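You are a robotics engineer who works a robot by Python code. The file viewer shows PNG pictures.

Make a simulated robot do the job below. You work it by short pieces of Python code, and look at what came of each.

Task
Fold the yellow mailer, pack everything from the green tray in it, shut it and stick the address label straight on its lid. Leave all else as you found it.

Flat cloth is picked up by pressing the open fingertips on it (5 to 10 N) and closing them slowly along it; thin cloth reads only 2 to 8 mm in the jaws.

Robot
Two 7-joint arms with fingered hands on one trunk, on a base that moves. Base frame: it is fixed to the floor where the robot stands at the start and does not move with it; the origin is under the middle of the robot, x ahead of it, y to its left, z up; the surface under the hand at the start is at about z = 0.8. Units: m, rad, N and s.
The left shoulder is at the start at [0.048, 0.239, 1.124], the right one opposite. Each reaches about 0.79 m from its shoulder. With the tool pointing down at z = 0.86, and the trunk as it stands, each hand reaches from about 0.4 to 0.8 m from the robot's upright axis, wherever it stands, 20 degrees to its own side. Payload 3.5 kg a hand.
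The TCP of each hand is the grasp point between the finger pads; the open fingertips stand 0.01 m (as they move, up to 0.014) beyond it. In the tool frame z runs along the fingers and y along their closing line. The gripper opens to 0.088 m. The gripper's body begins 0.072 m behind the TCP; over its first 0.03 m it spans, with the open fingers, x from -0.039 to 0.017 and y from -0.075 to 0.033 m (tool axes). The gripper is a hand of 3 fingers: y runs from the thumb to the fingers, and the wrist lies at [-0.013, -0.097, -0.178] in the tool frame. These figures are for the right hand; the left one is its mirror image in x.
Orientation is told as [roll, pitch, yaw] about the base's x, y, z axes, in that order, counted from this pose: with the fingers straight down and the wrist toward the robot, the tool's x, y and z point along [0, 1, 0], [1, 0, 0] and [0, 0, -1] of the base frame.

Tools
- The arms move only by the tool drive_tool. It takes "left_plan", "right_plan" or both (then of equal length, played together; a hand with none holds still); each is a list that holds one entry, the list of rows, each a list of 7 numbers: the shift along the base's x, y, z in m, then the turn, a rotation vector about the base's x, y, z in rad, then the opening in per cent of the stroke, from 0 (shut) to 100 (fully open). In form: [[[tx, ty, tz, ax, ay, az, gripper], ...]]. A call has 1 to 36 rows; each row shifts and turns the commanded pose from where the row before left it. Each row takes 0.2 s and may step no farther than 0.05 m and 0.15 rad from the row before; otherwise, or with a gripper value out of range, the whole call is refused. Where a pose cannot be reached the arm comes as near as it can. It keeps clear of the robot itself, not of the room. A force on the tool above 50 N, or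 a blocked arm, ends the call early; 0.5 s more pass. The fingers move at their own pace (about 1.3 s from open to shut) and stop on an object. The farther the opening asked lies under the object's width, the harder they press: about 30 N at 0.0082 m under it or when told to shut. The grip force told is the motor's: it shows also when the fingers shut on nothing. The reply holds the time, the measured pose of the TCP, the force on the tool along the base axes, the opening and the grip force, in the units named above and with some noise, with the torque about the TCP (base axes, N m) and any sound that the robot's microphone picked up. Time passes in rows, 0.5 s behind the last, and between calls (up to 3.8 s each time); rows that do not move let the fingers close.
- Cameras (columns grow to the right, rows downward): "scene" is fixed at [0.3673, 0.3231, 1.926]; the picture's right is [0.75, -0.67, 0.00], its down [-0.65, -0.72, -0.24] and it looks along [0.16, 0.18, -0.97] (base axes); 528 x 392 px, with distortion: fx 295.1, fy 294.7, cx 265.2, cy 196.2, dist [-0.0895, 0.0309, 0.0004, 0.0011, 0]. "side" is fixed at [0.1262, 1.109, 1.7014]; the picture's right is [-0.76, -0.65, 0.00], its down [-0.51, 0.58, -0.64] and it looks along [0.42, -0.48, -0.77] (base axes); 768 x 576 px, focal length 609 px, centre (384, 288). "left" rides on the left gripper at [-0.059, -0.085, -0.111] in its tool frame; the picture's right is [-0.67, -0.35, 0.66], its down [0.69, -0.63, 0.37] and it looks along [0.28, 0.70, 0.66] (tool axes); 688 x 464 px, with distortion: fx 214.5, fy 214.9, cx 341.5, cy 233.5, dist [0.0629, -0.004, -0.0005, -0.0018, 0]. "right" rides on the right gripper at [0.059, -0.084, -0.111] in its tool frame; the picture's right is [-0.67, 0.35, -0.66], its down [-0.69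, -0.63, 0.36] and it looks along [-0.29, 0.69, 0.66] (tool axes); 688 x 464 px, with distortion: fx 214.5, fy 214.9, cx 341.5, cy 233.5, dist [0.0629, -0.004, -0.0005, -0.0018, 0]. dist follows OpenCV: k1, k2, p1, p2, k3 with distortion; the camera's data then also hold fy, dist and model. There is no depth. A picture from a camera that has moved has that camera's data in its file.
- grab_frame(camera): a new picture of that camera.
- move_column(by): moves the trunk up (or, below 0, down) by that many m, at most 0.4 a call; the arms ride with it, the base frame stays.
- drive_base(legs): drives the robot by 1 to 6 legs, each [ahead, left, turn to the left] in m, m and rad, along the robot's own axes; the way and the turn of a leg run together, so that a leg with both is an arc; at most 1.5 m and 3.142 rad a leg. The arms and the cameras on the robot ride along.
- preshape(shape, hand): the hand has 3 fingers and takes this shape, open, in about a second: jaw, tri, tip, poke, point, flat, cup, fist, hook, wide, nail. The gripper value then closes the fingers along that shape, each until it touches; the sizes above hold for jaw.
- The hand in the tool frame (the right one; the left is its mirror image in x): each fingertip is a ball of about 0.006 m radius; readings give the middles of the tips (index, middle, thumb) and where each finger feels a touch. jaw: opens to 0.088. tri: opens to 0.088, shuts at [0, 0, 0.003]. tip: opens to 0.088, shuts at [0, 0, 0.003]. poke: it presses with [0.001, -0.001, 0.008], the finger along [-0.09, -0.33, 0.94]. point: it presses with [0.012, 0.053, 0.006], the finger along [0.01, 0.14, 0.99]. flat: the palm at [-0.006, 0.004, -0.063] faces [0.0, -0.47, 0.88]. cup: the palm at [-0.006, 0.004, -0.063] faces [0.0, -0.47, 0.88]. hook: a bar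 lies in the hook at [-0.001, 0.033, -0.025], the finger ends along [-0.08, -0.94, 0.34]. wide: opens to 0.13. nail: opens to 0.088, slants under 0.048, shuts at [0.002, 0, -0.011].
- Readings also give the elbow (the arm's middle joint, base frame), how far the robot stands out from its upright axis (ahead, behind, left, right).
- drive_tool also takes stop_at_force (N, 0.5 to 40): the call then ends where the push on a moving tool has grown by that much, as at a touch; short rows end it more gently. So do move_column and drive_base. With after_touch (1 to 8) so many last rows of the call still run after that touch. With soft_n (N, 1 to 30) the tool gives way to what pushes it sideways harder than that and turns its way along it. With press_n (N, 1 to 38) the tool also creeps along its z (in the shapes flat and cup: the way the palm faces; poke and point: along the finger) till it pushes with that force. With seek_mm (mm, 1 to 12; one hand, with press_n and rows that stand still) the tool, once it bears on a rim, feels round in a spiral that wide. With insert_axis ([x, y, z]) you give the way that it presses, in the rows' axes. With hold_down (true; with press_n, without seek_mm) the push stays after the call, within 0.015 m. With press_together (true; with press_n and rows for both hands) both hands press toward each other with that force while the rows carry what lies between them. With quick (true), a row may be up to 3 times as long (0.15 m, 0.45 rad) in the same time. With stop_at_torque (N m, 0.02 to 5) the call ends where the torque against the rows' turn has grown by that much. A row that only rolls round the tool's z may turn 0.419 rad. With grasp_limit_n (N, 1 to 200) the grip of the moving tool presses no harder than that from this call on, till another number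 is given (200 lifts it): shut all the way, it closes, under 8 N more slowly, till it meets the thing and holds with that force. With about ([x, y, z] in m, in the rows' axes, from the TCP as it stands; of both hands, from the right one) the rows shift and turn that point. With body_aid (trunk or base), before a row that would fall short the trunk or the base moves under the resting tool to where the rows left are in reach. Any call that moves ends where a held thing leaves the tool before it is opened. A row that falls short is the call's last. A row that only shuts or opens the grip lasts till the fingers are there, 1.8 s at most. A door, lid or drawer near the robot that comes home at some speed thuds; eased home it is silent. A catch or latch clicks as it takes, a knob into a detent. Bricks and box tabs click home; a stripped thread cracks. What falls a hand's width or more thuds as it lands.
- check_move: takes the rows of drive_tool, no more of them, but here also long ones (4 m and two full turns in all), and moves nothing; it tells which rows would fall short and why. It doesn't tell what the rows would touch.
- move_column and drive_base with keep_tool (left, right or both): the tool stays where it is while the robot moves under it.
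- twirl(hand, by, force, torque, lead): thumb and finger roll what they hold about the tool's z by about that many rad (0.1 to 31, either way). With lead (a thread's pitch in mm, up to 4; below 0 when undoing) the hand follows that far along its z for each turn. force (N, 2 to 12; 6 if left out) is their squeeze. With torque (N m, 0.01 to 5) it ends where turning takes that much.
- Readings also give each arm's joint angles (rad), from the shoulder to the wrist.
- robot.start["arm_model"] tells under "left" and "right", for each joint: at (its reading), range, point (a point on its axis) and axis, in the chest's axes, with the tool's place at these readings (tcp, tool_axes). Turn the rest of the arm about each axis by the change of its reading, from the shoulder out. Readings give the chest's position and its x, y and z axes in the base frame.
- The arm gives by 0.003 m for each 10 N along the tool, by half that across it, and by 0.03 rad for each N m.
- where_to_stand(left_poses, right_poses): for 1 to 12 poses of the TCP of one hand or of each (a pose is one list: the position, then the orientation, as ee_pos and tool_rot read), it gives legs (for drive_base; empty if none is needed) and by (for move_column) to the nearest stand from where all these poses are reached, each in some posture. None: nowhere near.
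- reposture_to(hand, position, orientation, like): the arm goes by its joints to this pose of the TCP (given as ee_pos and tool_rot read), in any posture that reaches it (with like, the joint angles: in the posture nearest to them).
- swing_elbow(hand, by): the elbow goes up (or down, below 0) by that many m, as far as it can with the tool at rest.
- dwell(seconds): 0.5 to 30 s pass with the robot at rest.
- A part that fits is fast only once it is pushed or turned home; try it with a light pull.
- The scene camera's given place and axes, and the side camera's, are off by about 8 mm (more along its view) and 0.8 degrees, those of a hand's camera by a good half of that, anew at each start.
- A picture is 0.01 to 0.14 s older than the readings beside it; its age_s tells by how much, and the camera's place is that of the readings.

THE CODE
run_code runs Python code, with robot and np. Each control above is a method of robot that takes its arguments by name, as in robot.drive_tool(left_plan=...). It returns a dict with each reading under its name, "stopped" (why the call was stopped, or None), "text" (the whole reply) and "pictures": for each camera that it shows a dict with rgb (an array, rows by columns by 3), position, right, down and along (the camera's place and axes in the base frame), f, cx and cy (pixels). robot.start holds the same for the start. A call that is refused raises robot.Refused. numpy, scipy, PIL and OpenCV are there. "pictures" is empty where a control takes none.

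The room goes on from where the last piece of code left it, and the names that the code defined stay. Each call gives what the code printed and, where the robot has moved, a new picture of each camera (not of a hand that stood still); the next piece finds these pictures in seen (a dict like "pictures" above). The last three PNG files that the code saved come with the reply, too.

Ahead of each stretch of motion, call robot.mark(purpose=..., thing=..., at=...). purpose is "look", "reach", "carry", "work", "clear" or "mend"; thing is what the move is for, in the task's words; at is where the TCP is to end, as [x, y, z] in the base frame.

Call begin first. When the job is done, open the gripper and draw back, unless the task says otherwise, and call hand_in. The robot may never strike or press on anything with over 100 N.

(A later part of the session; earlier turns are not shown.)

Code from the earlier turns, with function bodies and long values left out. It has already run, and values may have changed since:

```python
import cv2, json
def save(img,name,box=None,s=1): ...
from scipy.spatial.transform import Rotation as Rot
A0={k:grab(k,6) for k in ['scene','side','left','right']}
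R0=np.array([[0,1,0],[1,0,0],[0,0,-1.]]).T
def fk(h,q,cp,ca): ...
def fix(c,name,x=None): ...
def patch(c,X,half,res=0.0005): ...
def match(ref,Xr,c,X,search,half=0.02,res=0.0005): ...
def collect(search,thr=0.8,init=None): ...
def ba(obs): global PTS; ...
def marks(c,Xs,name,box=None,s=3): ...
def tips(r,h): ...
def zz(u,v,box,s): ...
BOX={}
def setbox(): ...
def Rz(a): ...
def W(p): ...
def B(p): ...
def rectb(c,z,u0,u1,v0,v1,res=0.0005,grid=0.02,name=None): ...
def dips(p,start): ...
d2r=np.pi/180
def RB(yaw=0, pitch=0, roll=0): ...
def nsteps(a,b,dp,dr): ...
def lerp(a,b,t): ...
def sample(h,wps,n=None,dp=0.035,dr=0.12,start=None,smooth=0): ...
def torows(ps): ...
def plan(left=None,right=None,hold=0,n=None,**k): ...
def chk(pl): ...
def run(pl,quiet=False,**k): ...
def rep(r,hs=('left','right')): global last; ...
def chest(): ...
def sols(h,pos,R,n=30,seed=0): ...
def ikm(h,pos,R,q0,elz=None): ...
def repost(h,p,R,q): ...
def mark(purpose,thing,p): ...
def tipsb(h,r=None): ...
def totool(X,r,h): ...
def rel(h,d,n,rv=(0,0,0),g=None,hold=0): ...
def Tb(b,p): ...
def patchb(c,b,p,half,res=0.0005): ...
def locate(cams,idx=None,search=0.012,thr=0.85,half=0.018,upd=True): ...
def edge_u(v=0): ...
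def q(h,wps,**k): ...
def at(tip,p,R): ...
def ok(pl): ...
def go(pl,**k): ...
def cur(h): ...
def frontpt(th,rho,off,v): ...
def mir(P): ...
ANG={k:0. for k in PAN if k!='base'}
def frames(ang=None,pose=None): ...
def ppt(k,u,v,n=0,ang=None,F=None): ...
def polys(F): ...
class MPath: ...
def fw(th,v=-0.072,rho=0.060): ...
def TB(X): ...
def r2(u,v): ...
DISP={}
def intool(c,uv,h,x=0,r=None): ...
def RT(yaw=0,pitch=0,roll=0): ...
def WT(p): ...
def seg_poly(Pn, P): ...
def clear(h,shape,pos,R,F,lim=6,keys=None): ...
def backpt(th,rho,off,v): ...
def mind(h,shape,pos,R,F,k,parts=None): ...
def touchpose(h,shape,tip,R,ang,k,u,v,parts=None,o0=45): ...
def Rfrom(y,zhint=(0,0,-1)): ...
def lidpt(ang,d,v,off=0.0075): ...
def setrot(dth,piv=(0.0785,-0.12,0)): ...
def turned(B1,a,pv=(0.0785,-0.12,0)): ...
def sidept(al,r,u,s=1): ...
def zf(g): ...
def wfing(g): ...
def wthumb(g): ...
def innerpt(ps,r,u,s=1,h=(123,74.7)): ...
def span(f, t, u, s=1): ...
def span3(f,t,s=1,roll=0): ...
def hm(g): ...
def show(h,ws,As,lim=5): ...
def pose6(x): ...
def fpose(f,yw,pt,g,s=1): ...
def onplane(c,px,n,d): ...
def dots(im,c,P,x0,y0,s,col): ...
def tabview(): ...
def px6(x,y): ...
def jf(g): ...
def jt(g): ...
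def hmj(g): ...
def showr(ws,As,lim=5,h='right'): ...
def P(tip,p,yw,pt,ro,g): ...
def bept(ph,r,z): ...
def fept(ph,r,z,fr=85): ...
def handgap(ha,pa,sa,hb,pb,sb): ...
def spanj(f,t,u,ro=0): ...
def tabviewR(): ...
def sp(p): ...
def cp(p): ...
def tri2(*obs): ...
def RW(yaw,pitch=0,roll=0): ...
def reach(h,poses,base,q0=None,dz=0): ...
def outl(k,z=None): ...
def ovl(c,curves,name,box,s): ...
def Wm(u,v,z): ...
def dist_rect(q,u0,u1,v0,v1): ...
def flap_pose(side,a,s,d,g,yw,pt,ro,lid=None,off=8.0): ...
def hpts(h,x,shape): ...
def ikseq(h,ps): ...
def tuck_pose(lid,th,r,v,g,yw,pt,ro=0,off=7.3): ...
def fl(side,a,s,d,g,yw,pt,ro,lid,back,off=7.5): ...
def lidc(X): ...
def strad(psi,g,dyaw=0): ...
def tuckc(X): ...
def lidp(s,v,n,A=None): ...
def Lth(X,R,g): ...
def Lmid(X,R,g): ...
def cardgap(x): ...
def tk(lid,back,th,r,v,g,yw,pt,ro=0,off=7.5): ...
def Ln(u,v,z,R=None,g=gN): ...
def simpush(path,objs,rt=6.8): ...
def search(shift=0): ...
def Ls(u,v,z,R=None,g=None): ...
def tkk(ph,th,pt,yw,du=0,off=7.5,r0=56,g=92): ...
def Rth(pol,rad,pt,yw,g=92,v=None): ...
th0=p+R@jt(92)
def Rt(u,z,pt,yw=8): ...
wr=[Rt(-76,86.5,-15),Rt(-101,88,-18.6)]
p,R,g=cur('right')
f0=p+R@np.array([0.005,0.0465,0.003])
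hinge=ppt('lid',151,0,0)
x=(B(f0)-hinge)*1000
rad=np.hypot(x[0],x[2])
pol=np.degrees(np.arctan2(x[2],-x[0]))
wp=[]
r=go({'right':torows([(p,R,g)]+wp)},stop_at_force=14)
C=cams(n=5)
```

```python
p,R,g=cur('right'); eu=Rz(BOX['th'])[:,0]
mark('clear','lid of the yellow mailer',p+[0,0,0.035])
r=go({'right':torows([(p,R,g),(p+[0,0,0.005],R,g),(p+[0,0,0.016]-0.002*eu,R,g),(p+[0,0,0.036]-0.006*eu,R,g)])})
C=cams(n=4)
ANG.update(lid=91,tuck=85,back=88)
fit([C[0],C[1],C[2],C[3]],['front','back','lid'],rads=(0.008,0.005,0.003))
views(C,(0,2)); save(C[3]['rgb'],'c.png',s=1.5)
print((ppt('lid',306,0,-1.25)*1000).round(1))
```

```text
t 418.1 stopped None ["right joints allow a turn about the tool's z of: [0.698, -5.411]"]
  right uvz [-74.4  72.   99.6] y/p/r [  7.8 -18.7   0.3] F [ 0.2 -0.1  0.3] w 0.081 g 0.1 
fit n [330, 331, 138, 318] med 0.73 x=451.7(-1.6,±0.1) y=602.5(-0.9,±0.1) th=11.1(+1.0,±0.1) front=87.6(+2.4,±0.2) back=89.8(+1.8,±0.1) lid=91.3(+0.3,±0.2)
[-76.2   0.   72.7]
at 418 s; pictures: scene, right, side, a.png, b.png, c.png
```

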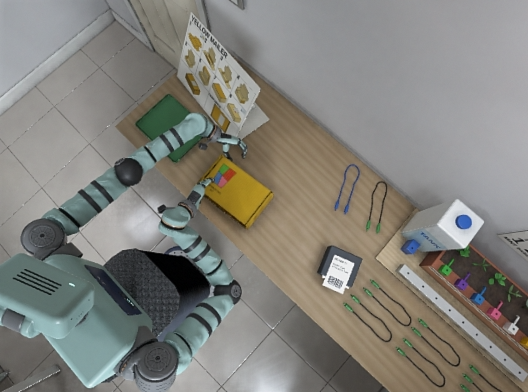

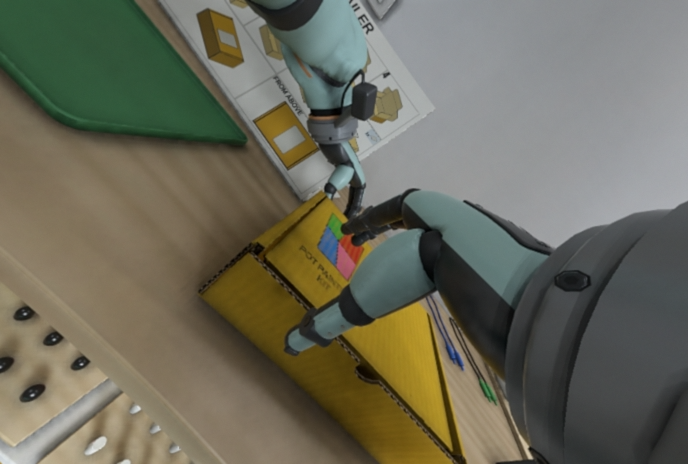

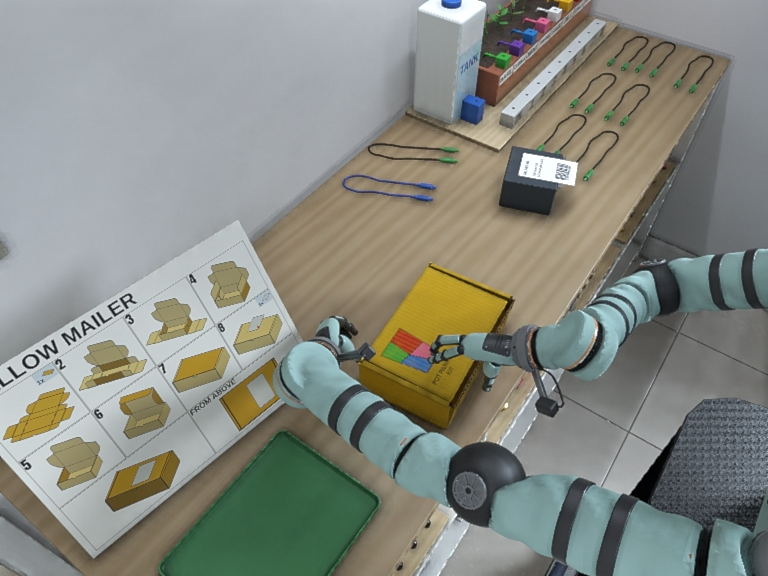

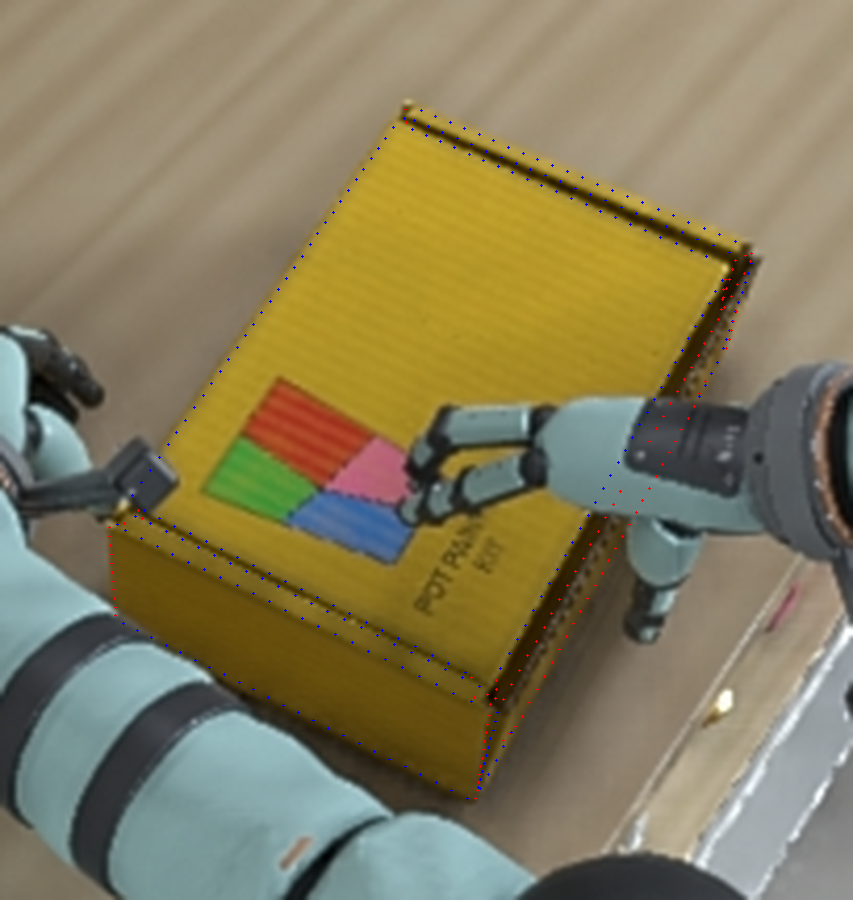

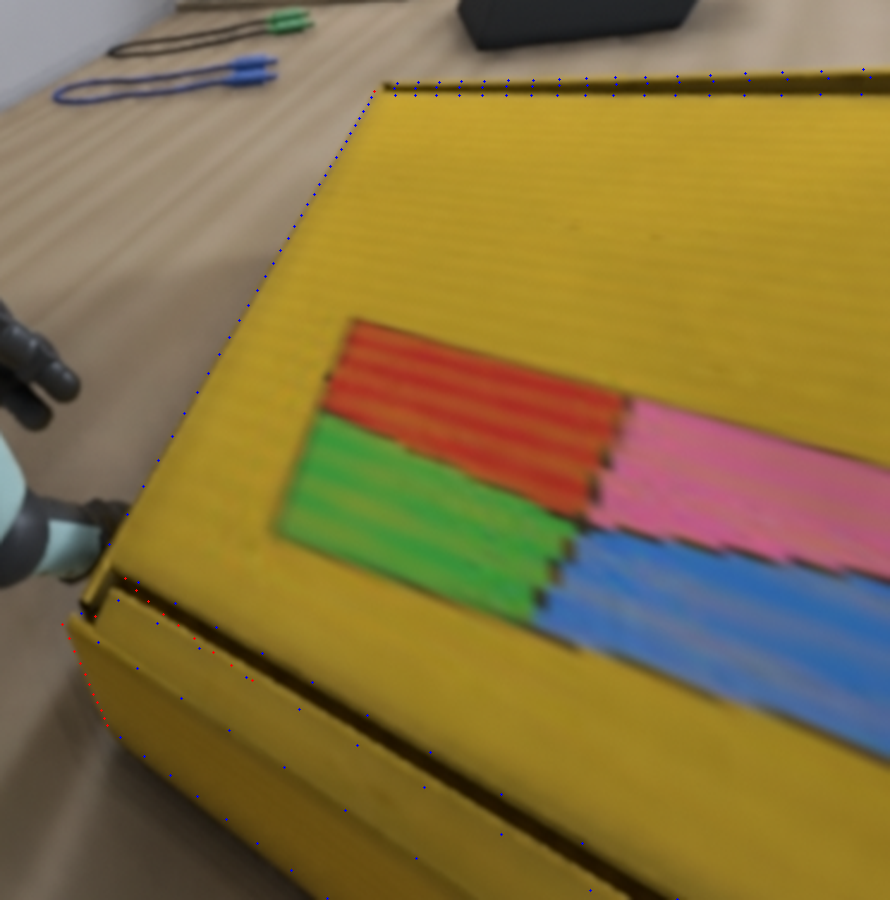

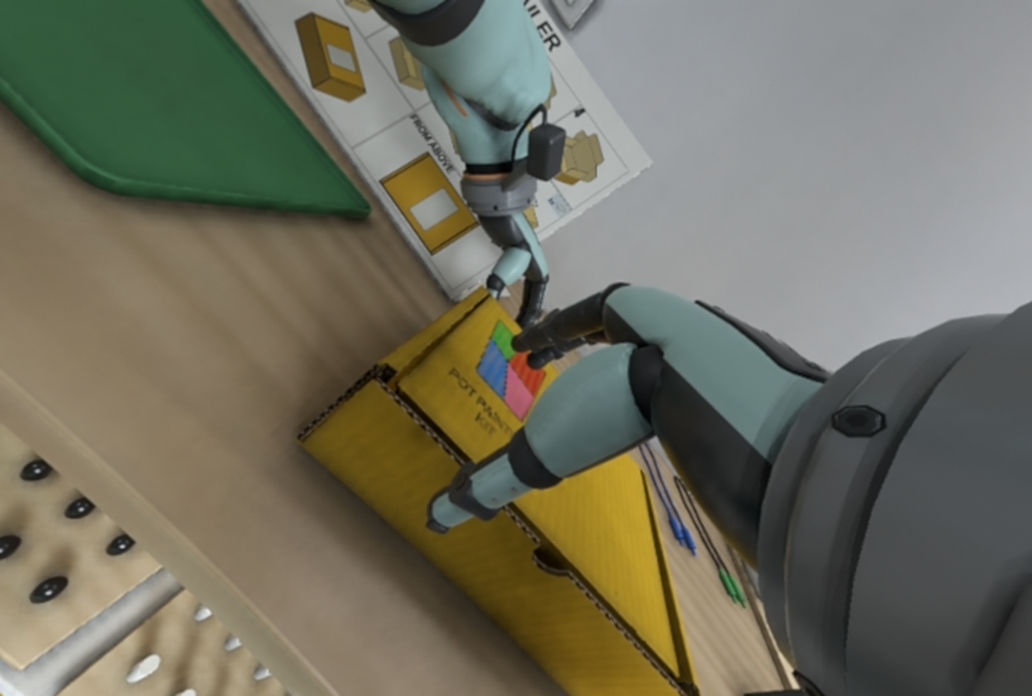

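```python
E=(DISP['lab front left']+DISP['lab front right'])/2; Eb=(DISP['lab back left']+DISP['lab back right'])/2
aL=(Eb-E); aL[2]=0; print(np.linalg.norm(aL)); aL/=np.linalg.norm(aL); yL=np.degrees(np.arctan2(aL[1],aL[0])); print(E,yL)
E[2]=0.8752
Rg=RW(yL,-72)
def lowgap(h,x,shape):
    best=(999,'')
    for k,X,r in hpts(h,x,shape):
        T=TB(X); du=np.maximum(-0.177-T[:,0],0); dz=np.maximum(X[:,2]-0.80,0)
        d=np.hypot(du,dz).min()*1000-r
        if d<best[0]: best=(round(d),k)
    return best
wr=[(Wm(-80,20,125),RB(8,-30),75),(Wm(-85,-200,135),RW(22,-52),50),(E-0.05*aL+[0,0.05,0.04],RW(yL,-68),36),(E-0.038*aL,Rg,36)]
psr=sample('right',wr,dp=0.036,dr=0.12,smooth=1); n=len(psr)-1
for x in psr: print(x[0].round(3),clear('right',hmj(x[2]),x[0],x[1],frames(ANG),15,keys=['lid','front','oR','sR']),lowgap('right',x,hmj(x[2])))
print(ikseq('right',psr+[(E+0.011*aL,Rg,0)])); print(ok({'right':torows(psr)}))
Rw_=RB(-45,0,0)
wl=[Ls(100,95,60),Ls(97,100,110,RB(-40,-2,-22),20),(Wm(62,50,135),Rw_,8)]
psl=sample('left',wl,n=n,smooth=1)
for x in psl[::2]: print((B(x[0])*1000).round(),clear('left',hm(x[2]),x[0],x[1],frames(ANG),9),cardgap(x))
print(ikseq('left',psl)); print(min(handgap('left',a,hm(a[2]),'right',b,hmj(b[2])) for a,b in zip(psl,psr))); print(ok({'left':torows(psl),'right':torows(psr)}))
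```

```text
0.11413367060542749
[0.4783 0.1046 0.8757] 24.058248442757087
[0.367 0.661 0.9  ] [] (75, 'th')
[0.369 0.629 0.914] [] (86, 'th')
[0.372 0.596 0.923] [] (94, 'th')
[0.377 0.562 0.927] [] (97, 'th')
[0.383 0.527 0.929] [] (98, 'th')
[0.389 0.492 0.93 ] [] (99, 'th')
[0.395 0.458 0.932] [] (101, 'th')
[0.401 0.423 0.933] [] (102, 'th')
[0.406 0.388 0.934] [] (103, 'th')
[0.41  0.353 0.932] [] (101, 'th')
[0.414 0.318 0.929] [] (99, 'th')
[0.417 0.283 0.927] [] (96, 'th')
[0.421 0.248 0.924] [] (94, 'th')
[0.425 0.213 0.921] [] (92, 'th')
[0.428 0.178 0.919] [] (89, 'flange')
[0.432 0.145 0.912] [] (77, 'flange')
[0.437 0.116 0.897] [] (57, 'flange')
[0.444 0.089 0.875] ['flange-table -3', 'cam-table 12'] (32, 'flange')
('0/0.6 0/0.5 0/0.4 0/0.3 0/0.3 0/0.2 0/0.2 0/0.2 0/0.3 0/0.3 0/0.4 0/0.4 0/0.5 0/0.7 0/0.8 0/0.9 0/1.1 0/1.2 0/1.1', array([ 0.27,  0.81,  0.07,  1.09, -0.32,  0.97,  0.67]))
17 rows: right hand would fall short: row 13, 14, 15, 16, 17 (row 13: joint 7 at its end (1 is at the shoulder); short by 0.015 m and 0.017 rad; another posture of the arm reaches the last pose; with body_aid the robot looks for a place from which the rows are in reach)
right fingertips at the last pose, as now bent (base frame): [[0.458, 0.101, 0.917], [0.464, 0.088, 0.917], [0.433, 0.084, 0.829]]
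False
[113.  78.  44.] ['thenar-back 8-', 'thenar-beL 9+', 'thenar-oL 7+', 'th-back 6-'] 36
[118.  82.  65.] [] 41
[117.  85.  83.] [] 54
[114.  87. 101.] [] 68
[109.  86. 114.] [] 80
[ 99.  78. 119.] [] 97
[ 88.  70. 124.] [] 113
[ 78.  62. 128.] [] 128
[ 67.  54. 133.] [] 142
('1/0.2 1/0.2 0/0.2 0/0.4 0/0.5 0/0.6 0/0.7 0/0.7 0/0.8 0/0.8 0/0.9 0/0.9 0/0.9 0/0.9 0/1.0 0/1.0 0/1.0 0/1.0', array([ 1.33,  0.64, -0.82,  1.32,  1.51, -1.37,  0.54]))
(87, 'cam-idx2')
17 rows: right hand would fall short: row 13, 14, 15, 16, 17 (row 13: joint 7 at its end (1 is at the shoulder); short by 0.015 m and 0.017 rad; another posture of the arm reaches the last pose; with body_aid the robot looks for a place from which the rows are in reach)
left fingertips at the last pose, as now bent (base frame): [[0.517, 0.646, 0.934], [0.525, 0.658, 0.933], [0.479, 0.678, 0.933]]
right fingertips at the last pose, as now bent (base frame): [[0.458, 0.101, 0.917], [0.464, 0.088, 0.917], [0.433, 0.084, 0.829]]
False
at 418 s; pictures: scene, side
```

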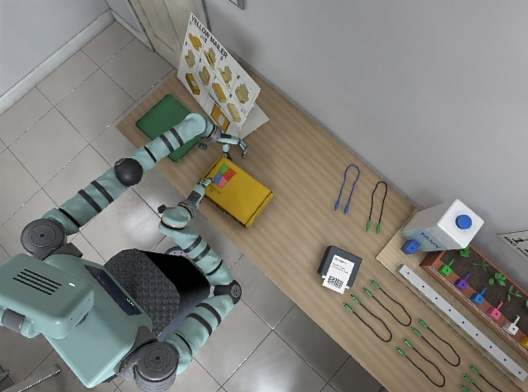

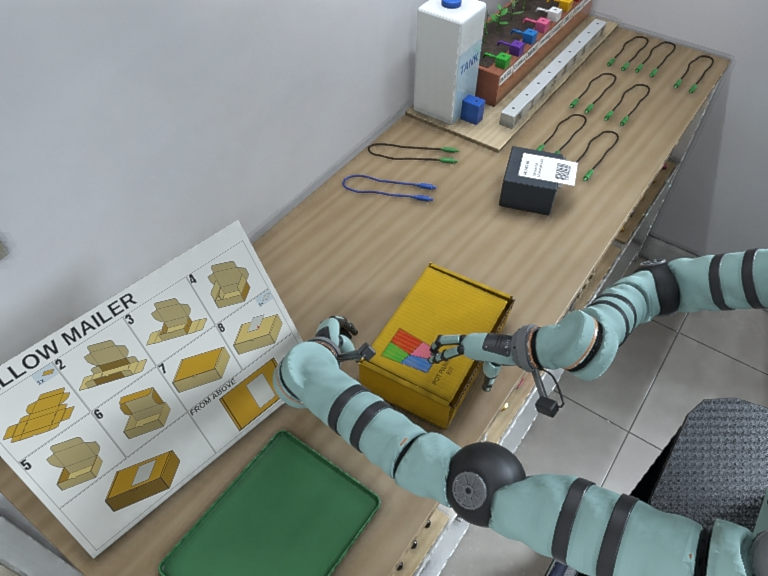

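```python
print(np.round(last['right_joint angles'],2)); print(np.round(robot.start['arm_model']['right']['range'],2).tolist())
place=(Wm(-45,0,108),RB(0,-72),0)
def chk(ps):
    pl={'right':torows(ps)}; n=len(pl['right']); m=int(np.ceil(n/36))
    if m>1: ps=ps[::m]+([ps[-1]] if (len(ps)-1)%m else []); pl={'right':torows(ps)}
    t=robot.check_move(right_plan=[pl['right']])['text'].split('\n')[0]; return t[:150]
cands={
 'pitch first':[(Wm(-85,10,130),RB(8,-45),70),(Wm(-85,-120,140),RB(10,-70),45),(E-0.05*aL+[0,0.05,0.04],RW(yL,-72),36),(E-0.038*aL,Rg,36)],
 'yaw right':[(Wm(-80,20,125),RB(0,-28),75),(Wm(-85,-200,140),RW(-15,-50),50),(E-0.05*aL+[0,0.10,0.05],RW(0,-70),36),(E-0.05*aL+[0,0.02,0.03],RW(18,-72),36),(E-0.038*aL,Rg,36)],
 'shift first':[(Wm(-80,20,125),RB(8,-20),75),(Wm(-85,-330,135),RW(24,-25),50),(E-0.05*aL+[0,0.0,0.04],RW(yL,-55),36),(E-0.038*aL,Rg,36)],
 'roll+':[(Wm(-80,20,125),RB(8,-30,5),75),(Wm(-85,-200,135),RW(22,-55,20),50),(E-0.05*aL+[0,0.05,0.04],RW(yL,-70,10),36),(E-0.038*aL,Rg,36)],
 'roll-':[(Wm(-80,20,125),RB(8,-30,-5),75),(Wm(-85,-200,135),RW(22,-55,-20),50),(E-0.05*aL+[0,0.05,0.04],RW(yL,-70,-10),36),(E-0.038*aL,Rg,36)],
}
back=[(E+0.011*aL,Rg,0),(E+0.0*aL+[0,0,0.06],Rg,0),(Wm(-50,-150,150),RB(5,-72),0),(Wm(-45,0,135),RB(0,-72),0),place]
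for k,w in cands.items():
    ps=sample('right',w,dp=0.04,dr=0.13,smooth=1); ps2=sample('right',back,dp=0.045,start=ps[-1])
    print(k,len(ps),'|',chk(ps),'|',chk(ps+ps2[1:]))
    q_=np.array(last['right_joint angles']); o=[]
    for i,x in enumerate(ps+ps2[1:]):
        q_,e,m,el=ikm('right',x[0],x[1],q_)
        if i%4==0 or i==len(ps)+len(ps2)-2: o.append(q_[4:].round(1).tolist())
    print('   ',o,q_.round(2))
```

```text
[ 1.01  0.21 -0.91  1.87  0.61 -1.94  1.66]
[[-1.15, 2.97], [-0.4, 2.57], [-2.57, 2.57], [0.03, 2.51], [-2.86, 2.86], [-2.86, 2.86], [-3.0, 3.0]]
pitch first 18 | right hand would fall short: row 13, 14, 15, 16, 17 (row 13: joint 7 at its end (1 is at the shoulder); short by 0.025 m and 0.0 rad; another posture  | right hand would fall short: row 13, 14, 15, 16, 17 (row 13: joint 7 at its end (1 is at the shoulder); short by 0.025 m and 0.0 rad; another posture 
    [[0.7, -1.9, 1.7], [-0.2, -1.3, 1.3], [-0.8, -0.2, 1.2], [0.6, 0.3, -0.0], [0.4, 0.9, 0.2], [0.2, 0.7, 0.5], [0.7, 0.2, -0.1], [-1.1, -0.5, 1.5], [-1.1, -1.1, 1.9]] [ 0.55  0.25 -0.9   1.74 -1.1  -1.14  1.89]
yaw right 17 | every row is in reach | every row is in reach
    [[0.7, -1.9, 1.7], [-0.1, -1.8, 1.3], [-0.4, -1.3, 1.3], [-0.7, -0.2, 1.2], [-0.4, 1.0, 0.7], [0.1, 0.6, 0.5], [0.7, 0.0, -0.2], [-1.1, -0.7, 1.6], [-1.1, -1.1, 1.9]] [ 0.55  0.25 -0.9   1.74 -1.1  -1.14  1.89]
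shift first 19 | every row is in reach | every row is in reach
    [[0.7, -1.9, 1.7], [0.7, -1.8, 1.3], [0.9, -1.3, 0.9], [0.9, -0.3, 0.6], [0.7, 0.9, 0.2], [0.4, 1.0, 0.3], [1.0, 0.5, -0.4], [1.7, 0.8, -1.5], [1.5, 1.2, -2.0], [1.4, 1.2, -1.9]] [ 0.59  0.29 -0.96  1.74  1.43  1.22 -1.88]
roll+ 17 | right hand would fall short: row 12, 13, 14, 15, 16 (row 12: joint 7 at its end (1 is at the shoulder); short by 0.027 m and 0.035 rad; another postur | right hand would fall short: row 12, 13, 14, 15, 16 (row 12: joint 7 at its end (1 is at the shoulder); short by 0.027 m and 0.035 rad; another postur
    [[0.7, -1.9, 1.7], [0.2, -1.3, 1.2], [0.2, -0.5, 0.9], [0.4, 0.2, 0.6], [-0.4, 1.0, 0.7], [0.1, 0.6, 0.5], [0.7, 0.0, -0.2], [-1.1, -0.7, 1.6], [-1.1, -1.1, 1.9]] [ 0.55  0.25 -0.9   1.74 -1.1  -1.14  1.89]
roll- 17 | right hand would fall short: row 13, 14, 15, 16 (row 13: joint 7 at its end (1 is at the shoulder); short by 0.026 m and 0.035 rad; another posture of | right hand would fall short: row 13, 14, 15, 16 (row 13: joint 7 at its end (1 is at the shoulder); short by 0.026 m and 0.035 rad; another posture of
    [[0.7, -1.9, 1.7], [0.1, -1.4, 0.9], [0.1, -0.5, 0.4], [0.1, 0.3, 0.4], [-0.3, 1.0, 0.7], [0.1, 0.6, 0.6], [0.7, 0.0, -0.2], [-1.1, -0.7, 1.6], [-1.1, -1.1, 1.9]] [ 0.55  0.25 -0.9   1.74 -1.1  -1.14  1.89]
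at 418 s; pictures: scene, side
```

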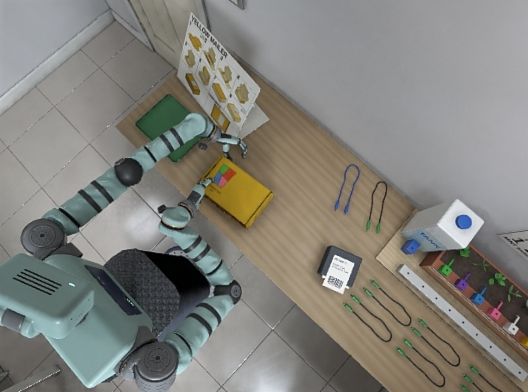

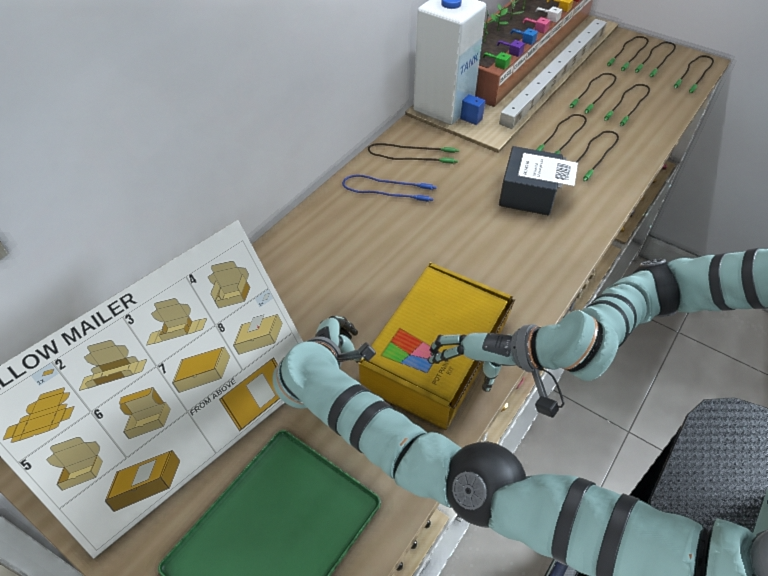

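```python
import inspect
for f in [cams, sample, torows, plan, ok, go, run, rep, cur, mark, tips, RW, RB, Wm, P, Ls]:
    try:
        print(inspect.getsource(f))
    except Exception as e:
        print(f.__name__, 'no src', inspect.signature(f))
print(E,aL,yL); print(Rg); print(cands.keys() if isinstance(cands,dict) else cands); print(BOX)
C=cams()
save(C[0]['rgb'],'side.png') if isinstance(C[0],dict) else print(type(C[0]))
```

```text
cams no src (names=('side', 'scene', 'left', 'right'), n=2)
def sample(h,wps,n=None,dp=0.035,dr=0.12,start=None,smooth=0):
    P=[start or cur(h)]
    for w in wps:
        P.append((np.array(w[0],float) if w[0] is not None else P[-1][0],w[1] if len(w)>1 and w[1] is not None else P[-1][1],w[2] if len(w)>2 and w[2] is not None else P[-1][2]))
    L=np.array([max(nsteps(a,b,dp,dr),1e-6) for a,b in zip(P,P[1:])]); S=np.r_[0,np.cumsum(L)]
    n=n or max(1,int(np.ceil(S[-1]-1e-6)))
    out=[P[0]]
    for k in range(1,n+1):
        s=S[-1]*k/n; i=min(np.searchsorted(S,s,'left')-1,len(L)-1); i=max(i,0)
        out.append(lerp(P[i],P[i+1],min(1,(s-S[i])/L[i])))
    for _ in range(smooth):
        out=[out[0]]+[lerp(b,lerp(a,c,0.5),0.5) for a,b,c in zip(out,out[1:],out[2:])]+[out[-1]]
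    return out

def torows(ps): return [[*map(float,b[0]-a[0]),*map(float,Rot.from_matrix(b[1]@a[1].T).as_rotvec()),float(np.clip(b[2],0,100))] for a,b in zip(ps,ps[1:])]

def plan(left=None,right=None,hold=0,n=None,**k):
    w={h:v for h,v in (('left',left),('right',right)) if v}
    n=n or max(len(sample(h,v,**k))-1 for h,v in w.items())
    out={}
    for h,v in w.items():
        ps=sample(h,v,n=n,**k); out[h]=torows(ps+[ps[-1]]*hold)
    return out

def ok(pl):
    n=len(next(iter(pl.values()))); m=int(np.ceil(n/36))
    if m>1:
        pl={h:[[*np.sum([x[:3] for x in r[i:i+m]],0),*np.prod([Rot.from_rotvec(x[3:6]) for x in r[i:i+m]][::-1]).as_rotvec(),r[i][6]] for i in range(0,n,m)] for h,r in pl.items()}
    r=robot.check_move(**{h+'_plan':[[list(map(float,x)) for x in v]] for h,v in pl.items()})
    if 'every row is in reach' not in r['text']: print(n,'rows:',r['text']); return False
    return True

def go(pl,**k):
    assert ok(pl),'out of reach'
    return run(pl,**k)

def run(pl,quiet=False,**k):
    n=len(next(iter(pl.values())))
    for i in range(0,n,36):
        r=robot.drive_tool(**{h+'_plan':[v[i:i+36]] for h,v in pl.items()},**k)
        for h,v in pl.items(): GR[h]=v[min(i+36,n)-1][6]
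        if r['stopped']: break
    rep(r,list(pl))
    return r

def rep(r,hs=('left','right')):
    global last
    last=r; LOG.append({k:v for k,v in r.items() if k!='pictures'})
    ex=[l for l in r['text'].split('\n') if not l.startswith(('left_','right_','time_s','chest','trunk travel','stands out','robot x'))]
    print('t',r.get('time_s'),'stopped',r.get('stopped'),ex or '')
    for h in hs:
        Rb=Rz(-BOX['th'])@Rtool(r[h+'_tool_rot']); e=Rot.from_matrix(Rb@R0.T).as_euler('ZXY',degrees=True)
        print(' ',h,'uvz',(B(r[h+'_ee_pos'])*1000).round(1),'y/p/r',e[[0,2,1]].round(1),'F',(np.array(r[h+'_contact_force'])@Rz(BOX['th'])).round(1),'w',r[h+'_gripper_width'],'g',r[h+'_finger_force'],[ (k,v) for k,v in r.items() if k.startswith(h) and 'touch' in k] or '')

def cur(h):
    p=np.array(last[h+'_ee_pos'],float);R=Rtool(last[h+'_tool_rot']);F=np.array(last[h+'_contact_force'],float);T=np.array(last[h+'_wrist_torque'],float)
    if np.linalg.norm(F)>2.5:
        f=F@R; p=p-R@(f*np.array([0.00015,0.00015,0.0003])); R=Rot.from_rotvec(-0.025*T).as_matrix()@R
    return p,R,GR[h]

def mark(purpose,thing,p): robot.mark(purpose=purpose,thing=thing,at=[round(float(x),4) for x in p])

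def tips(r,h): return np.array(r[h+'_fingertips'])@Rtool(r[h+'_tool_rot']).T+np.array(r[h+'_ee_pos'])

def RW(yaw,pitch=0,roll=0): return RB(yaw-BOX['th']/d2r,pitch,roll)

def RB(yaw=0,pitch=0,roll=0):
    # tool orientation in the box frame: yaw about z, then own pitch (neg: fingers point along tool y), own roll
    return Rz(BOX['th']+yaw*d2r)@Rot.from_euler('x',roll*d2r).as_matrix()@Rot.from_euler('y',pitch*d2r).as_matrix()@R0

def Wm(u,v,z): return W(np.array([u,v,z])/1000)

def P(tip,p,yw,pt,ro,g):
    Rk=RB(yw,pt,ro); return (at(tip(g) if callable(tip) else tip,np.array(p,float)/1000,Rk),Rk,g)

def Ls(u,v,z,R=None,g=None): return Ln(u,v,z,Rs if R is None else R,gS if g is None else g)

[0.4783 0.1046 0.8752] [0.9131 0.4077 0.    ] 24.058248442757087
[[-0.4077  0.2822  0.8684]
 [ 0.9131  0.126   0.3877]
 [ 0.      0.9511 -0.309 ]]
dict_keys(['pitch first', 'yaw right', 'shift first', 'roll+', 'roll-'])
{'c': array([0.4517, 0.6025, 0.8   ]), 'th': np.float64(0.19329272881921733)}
at 418 s; pictures: side.png
```

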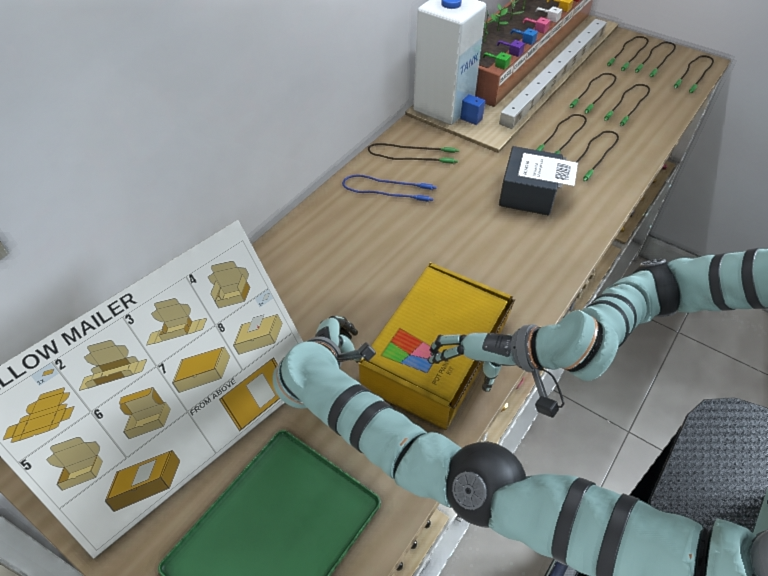

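```python
print(type(A0), A0.keys() if isinstance(A0,dict) else len(A0))
a=A0['side'] if isinstance(A0,dict) else A0[0]
save(a['rgb'],'card0.png',(80,270,310,530),4)
save(C[0]['rgb'],'disp.png',(480,120,620,230),7)
rectb(C[1],0.874,-0.16,0.16,-0.2,0.2,0.0004,0.02,'lid.png') if False else None
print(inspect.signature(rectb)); 
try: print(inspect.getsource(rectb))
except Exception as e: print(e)
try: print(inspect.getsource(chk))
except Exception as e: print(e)
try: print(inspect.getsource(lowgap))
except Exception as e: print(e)
print(DISP)
for k in ['shift first','yaw right']:
    print(k)
    for w in cands[k]: print('  ',np.round(w[0],3),Rot.from_matrix(w[1]@R0.T).as_euler('ZXY',degrees=True)[[0,2,1]].round(1),w[2])
print('back')
for w in back: print('  ',np.round(w[0],3),Rot.from_matrix(w[1]@R0.T).as_euler('ZXY',degrees=True)[[0,2,1]].round(1),w[2])
save(C[1]['rgb'],'scene.png',None,2)
```

```text
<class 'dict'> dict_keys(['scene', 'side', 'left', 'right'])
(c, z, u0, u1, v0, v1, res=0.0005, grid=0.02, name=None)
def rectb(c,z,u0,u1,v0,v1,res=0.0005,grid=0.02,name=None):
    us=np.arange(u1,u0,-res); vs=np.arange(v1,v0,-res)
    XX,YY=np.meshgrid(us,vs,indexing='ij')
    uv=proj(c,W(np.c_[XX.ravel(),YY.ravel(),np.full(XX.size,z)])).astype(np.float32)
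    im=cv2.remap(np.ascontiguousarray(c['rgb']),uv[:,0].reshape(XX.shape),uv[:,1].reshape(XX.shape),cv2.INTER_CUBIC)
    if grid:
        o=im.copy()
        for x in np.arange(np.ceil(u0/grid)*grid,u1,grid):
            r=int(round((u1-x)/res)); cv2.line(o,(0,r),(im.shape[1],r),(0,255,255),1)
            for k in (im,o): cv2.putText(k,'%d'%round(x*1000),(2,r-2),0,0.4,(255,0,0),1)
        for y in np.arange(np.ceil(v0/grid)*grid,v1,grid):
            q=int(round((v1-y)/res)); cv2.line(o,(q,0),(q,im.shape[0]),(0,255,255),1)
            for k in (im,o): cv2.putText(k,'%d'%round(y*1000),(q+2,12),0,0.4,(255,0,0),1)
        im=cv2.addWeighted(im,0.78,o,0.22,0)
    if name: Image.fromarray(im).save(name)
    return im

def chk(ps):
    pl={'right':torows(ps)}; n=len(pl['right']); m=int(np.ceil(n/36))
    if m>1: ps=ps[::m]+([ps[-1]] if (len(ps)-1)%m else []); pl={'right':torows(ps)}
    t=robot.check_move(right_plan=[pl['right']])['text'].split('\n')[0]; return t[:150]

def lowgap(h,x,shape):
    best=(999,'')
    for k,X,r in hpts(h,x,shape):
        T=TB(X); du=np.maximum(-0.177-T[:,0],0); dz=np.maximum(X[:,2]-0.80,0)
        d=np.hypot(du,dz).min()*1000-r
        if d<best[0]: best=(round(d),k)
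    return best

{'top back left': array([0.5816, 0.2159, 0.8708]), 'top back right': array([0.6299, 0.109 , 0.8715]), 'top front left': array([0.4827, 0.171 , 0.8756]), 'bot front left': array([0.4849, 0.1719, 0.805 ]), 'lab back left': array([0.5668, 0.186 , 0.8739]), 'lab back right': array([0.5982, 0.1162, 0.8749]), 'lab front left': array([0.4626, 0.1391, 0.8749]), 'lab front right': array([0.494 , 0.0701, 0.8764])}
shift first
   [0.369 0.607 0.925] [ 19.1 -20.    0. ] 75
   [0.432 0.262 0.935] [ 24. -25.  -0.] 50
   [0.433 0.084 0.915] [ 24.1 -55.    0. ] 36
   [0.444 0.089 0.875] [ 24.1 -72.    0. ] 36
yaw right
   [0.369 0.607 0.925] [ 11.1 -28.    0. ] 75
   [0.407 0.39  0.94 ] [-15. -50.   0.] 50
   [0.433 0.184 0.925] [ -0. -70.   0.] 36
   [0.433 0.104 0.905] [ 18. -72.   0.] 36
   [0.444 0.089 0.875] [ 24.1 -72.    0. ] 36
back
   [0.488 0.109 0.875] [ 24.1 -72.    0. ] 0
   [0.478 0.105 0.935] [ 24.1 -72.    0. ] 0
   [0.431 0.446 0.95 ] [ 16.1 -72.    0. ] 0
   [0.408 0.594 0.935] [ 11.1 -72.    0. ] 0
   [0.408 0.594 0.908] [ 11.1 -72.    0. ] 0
at 418 s; pictures: card0.png, disp.png, scene.png
```

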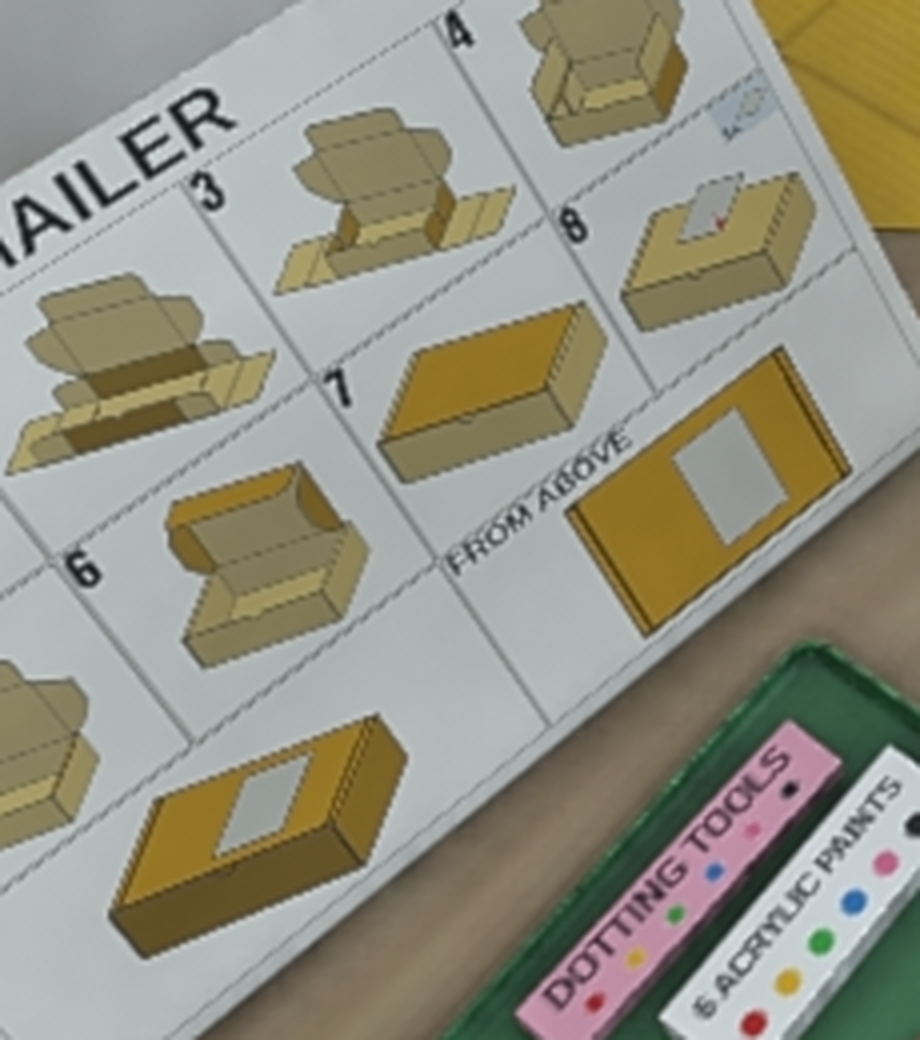

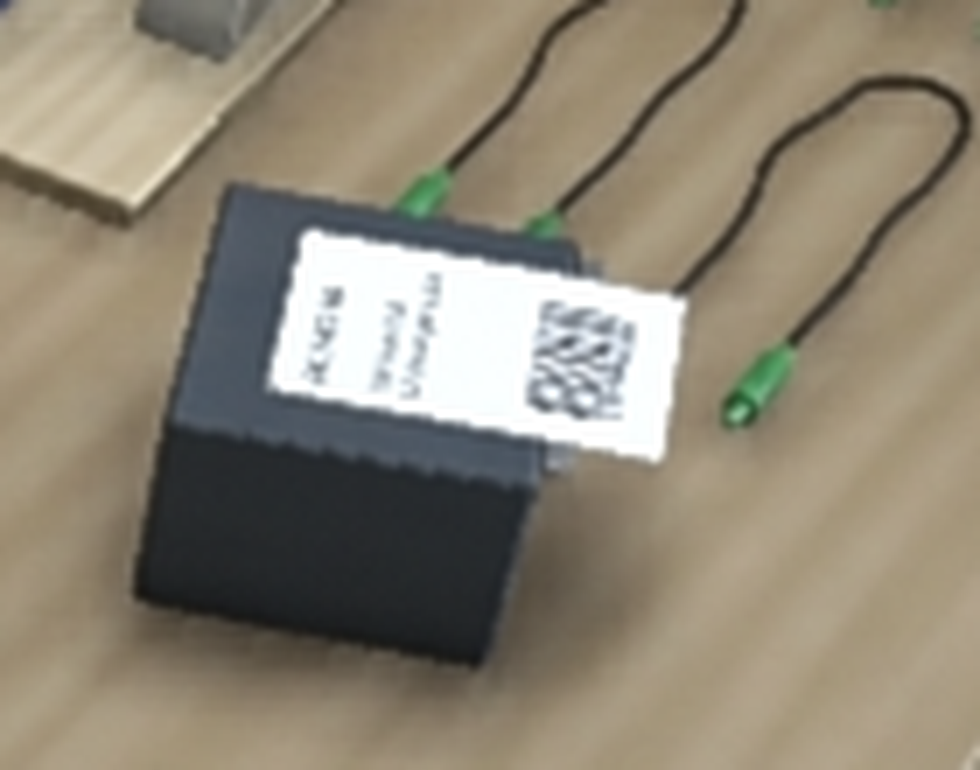

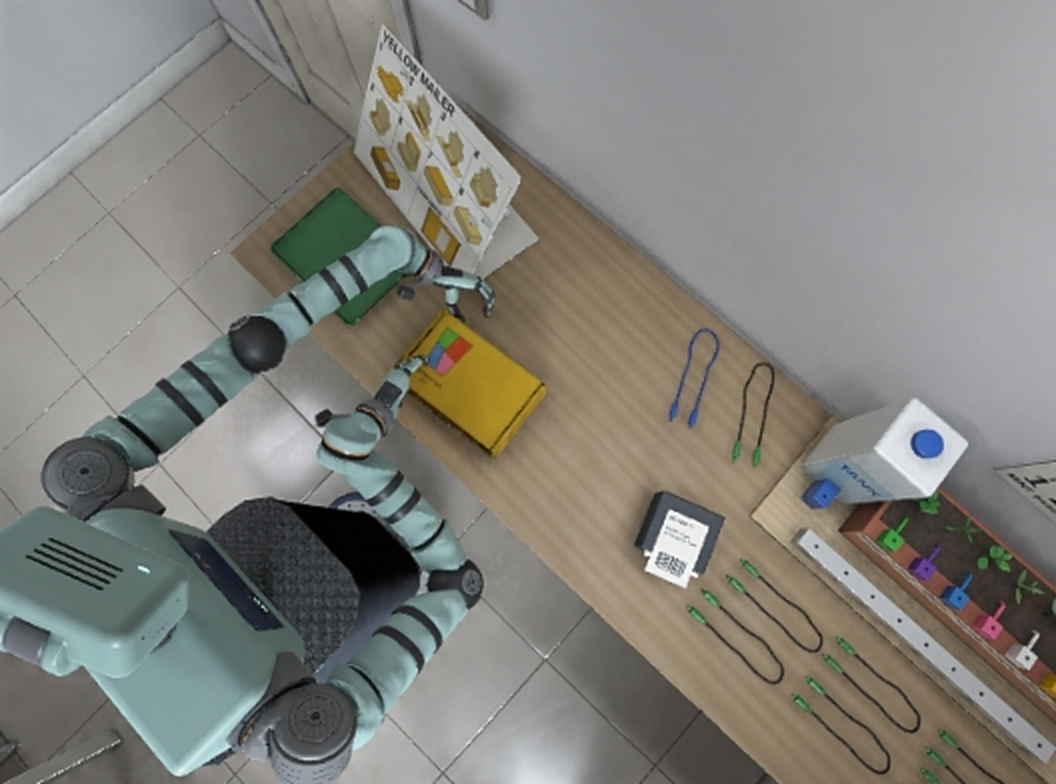

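```python
src=np.array([[570,510],[783,346],[851,470],[648,636]],np.float32)
Hh=cv2.getPerspectiveTransform(src,np.array([[0,0],[1,0],[1,1],[0,1]],np.float32))
lab=np.array([[[674,457],[738,408],[788,497],[727,546]]],np.float32)
print(cv2.perspectiveTransform(lab,Hh))
C=cams(n=4)
rectb(C[0],0.074,-0.13,0.13,-0.17,0.17,0.0004,0.02,'l0.png')
rectb(C[1],0.074,-0.13,0.13,-0.17,0.17,0.0004,0.02,'l1.png')
save(C[3]['rgb'],'r.png',None,1.5)
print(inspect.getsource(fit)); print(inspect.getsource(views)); print(ANG)
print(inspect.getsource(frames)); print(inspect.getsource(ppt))
```

```text
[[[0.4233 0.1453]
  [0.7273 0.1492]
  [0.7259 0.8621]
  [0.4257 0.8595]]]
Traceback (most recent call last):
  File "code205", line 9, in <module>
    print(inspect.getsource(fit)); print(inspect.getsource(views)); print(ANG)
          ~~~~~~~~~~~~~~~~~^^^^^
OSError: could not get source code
at 418 s; pictures: l0.png, l1.png, r.png
```

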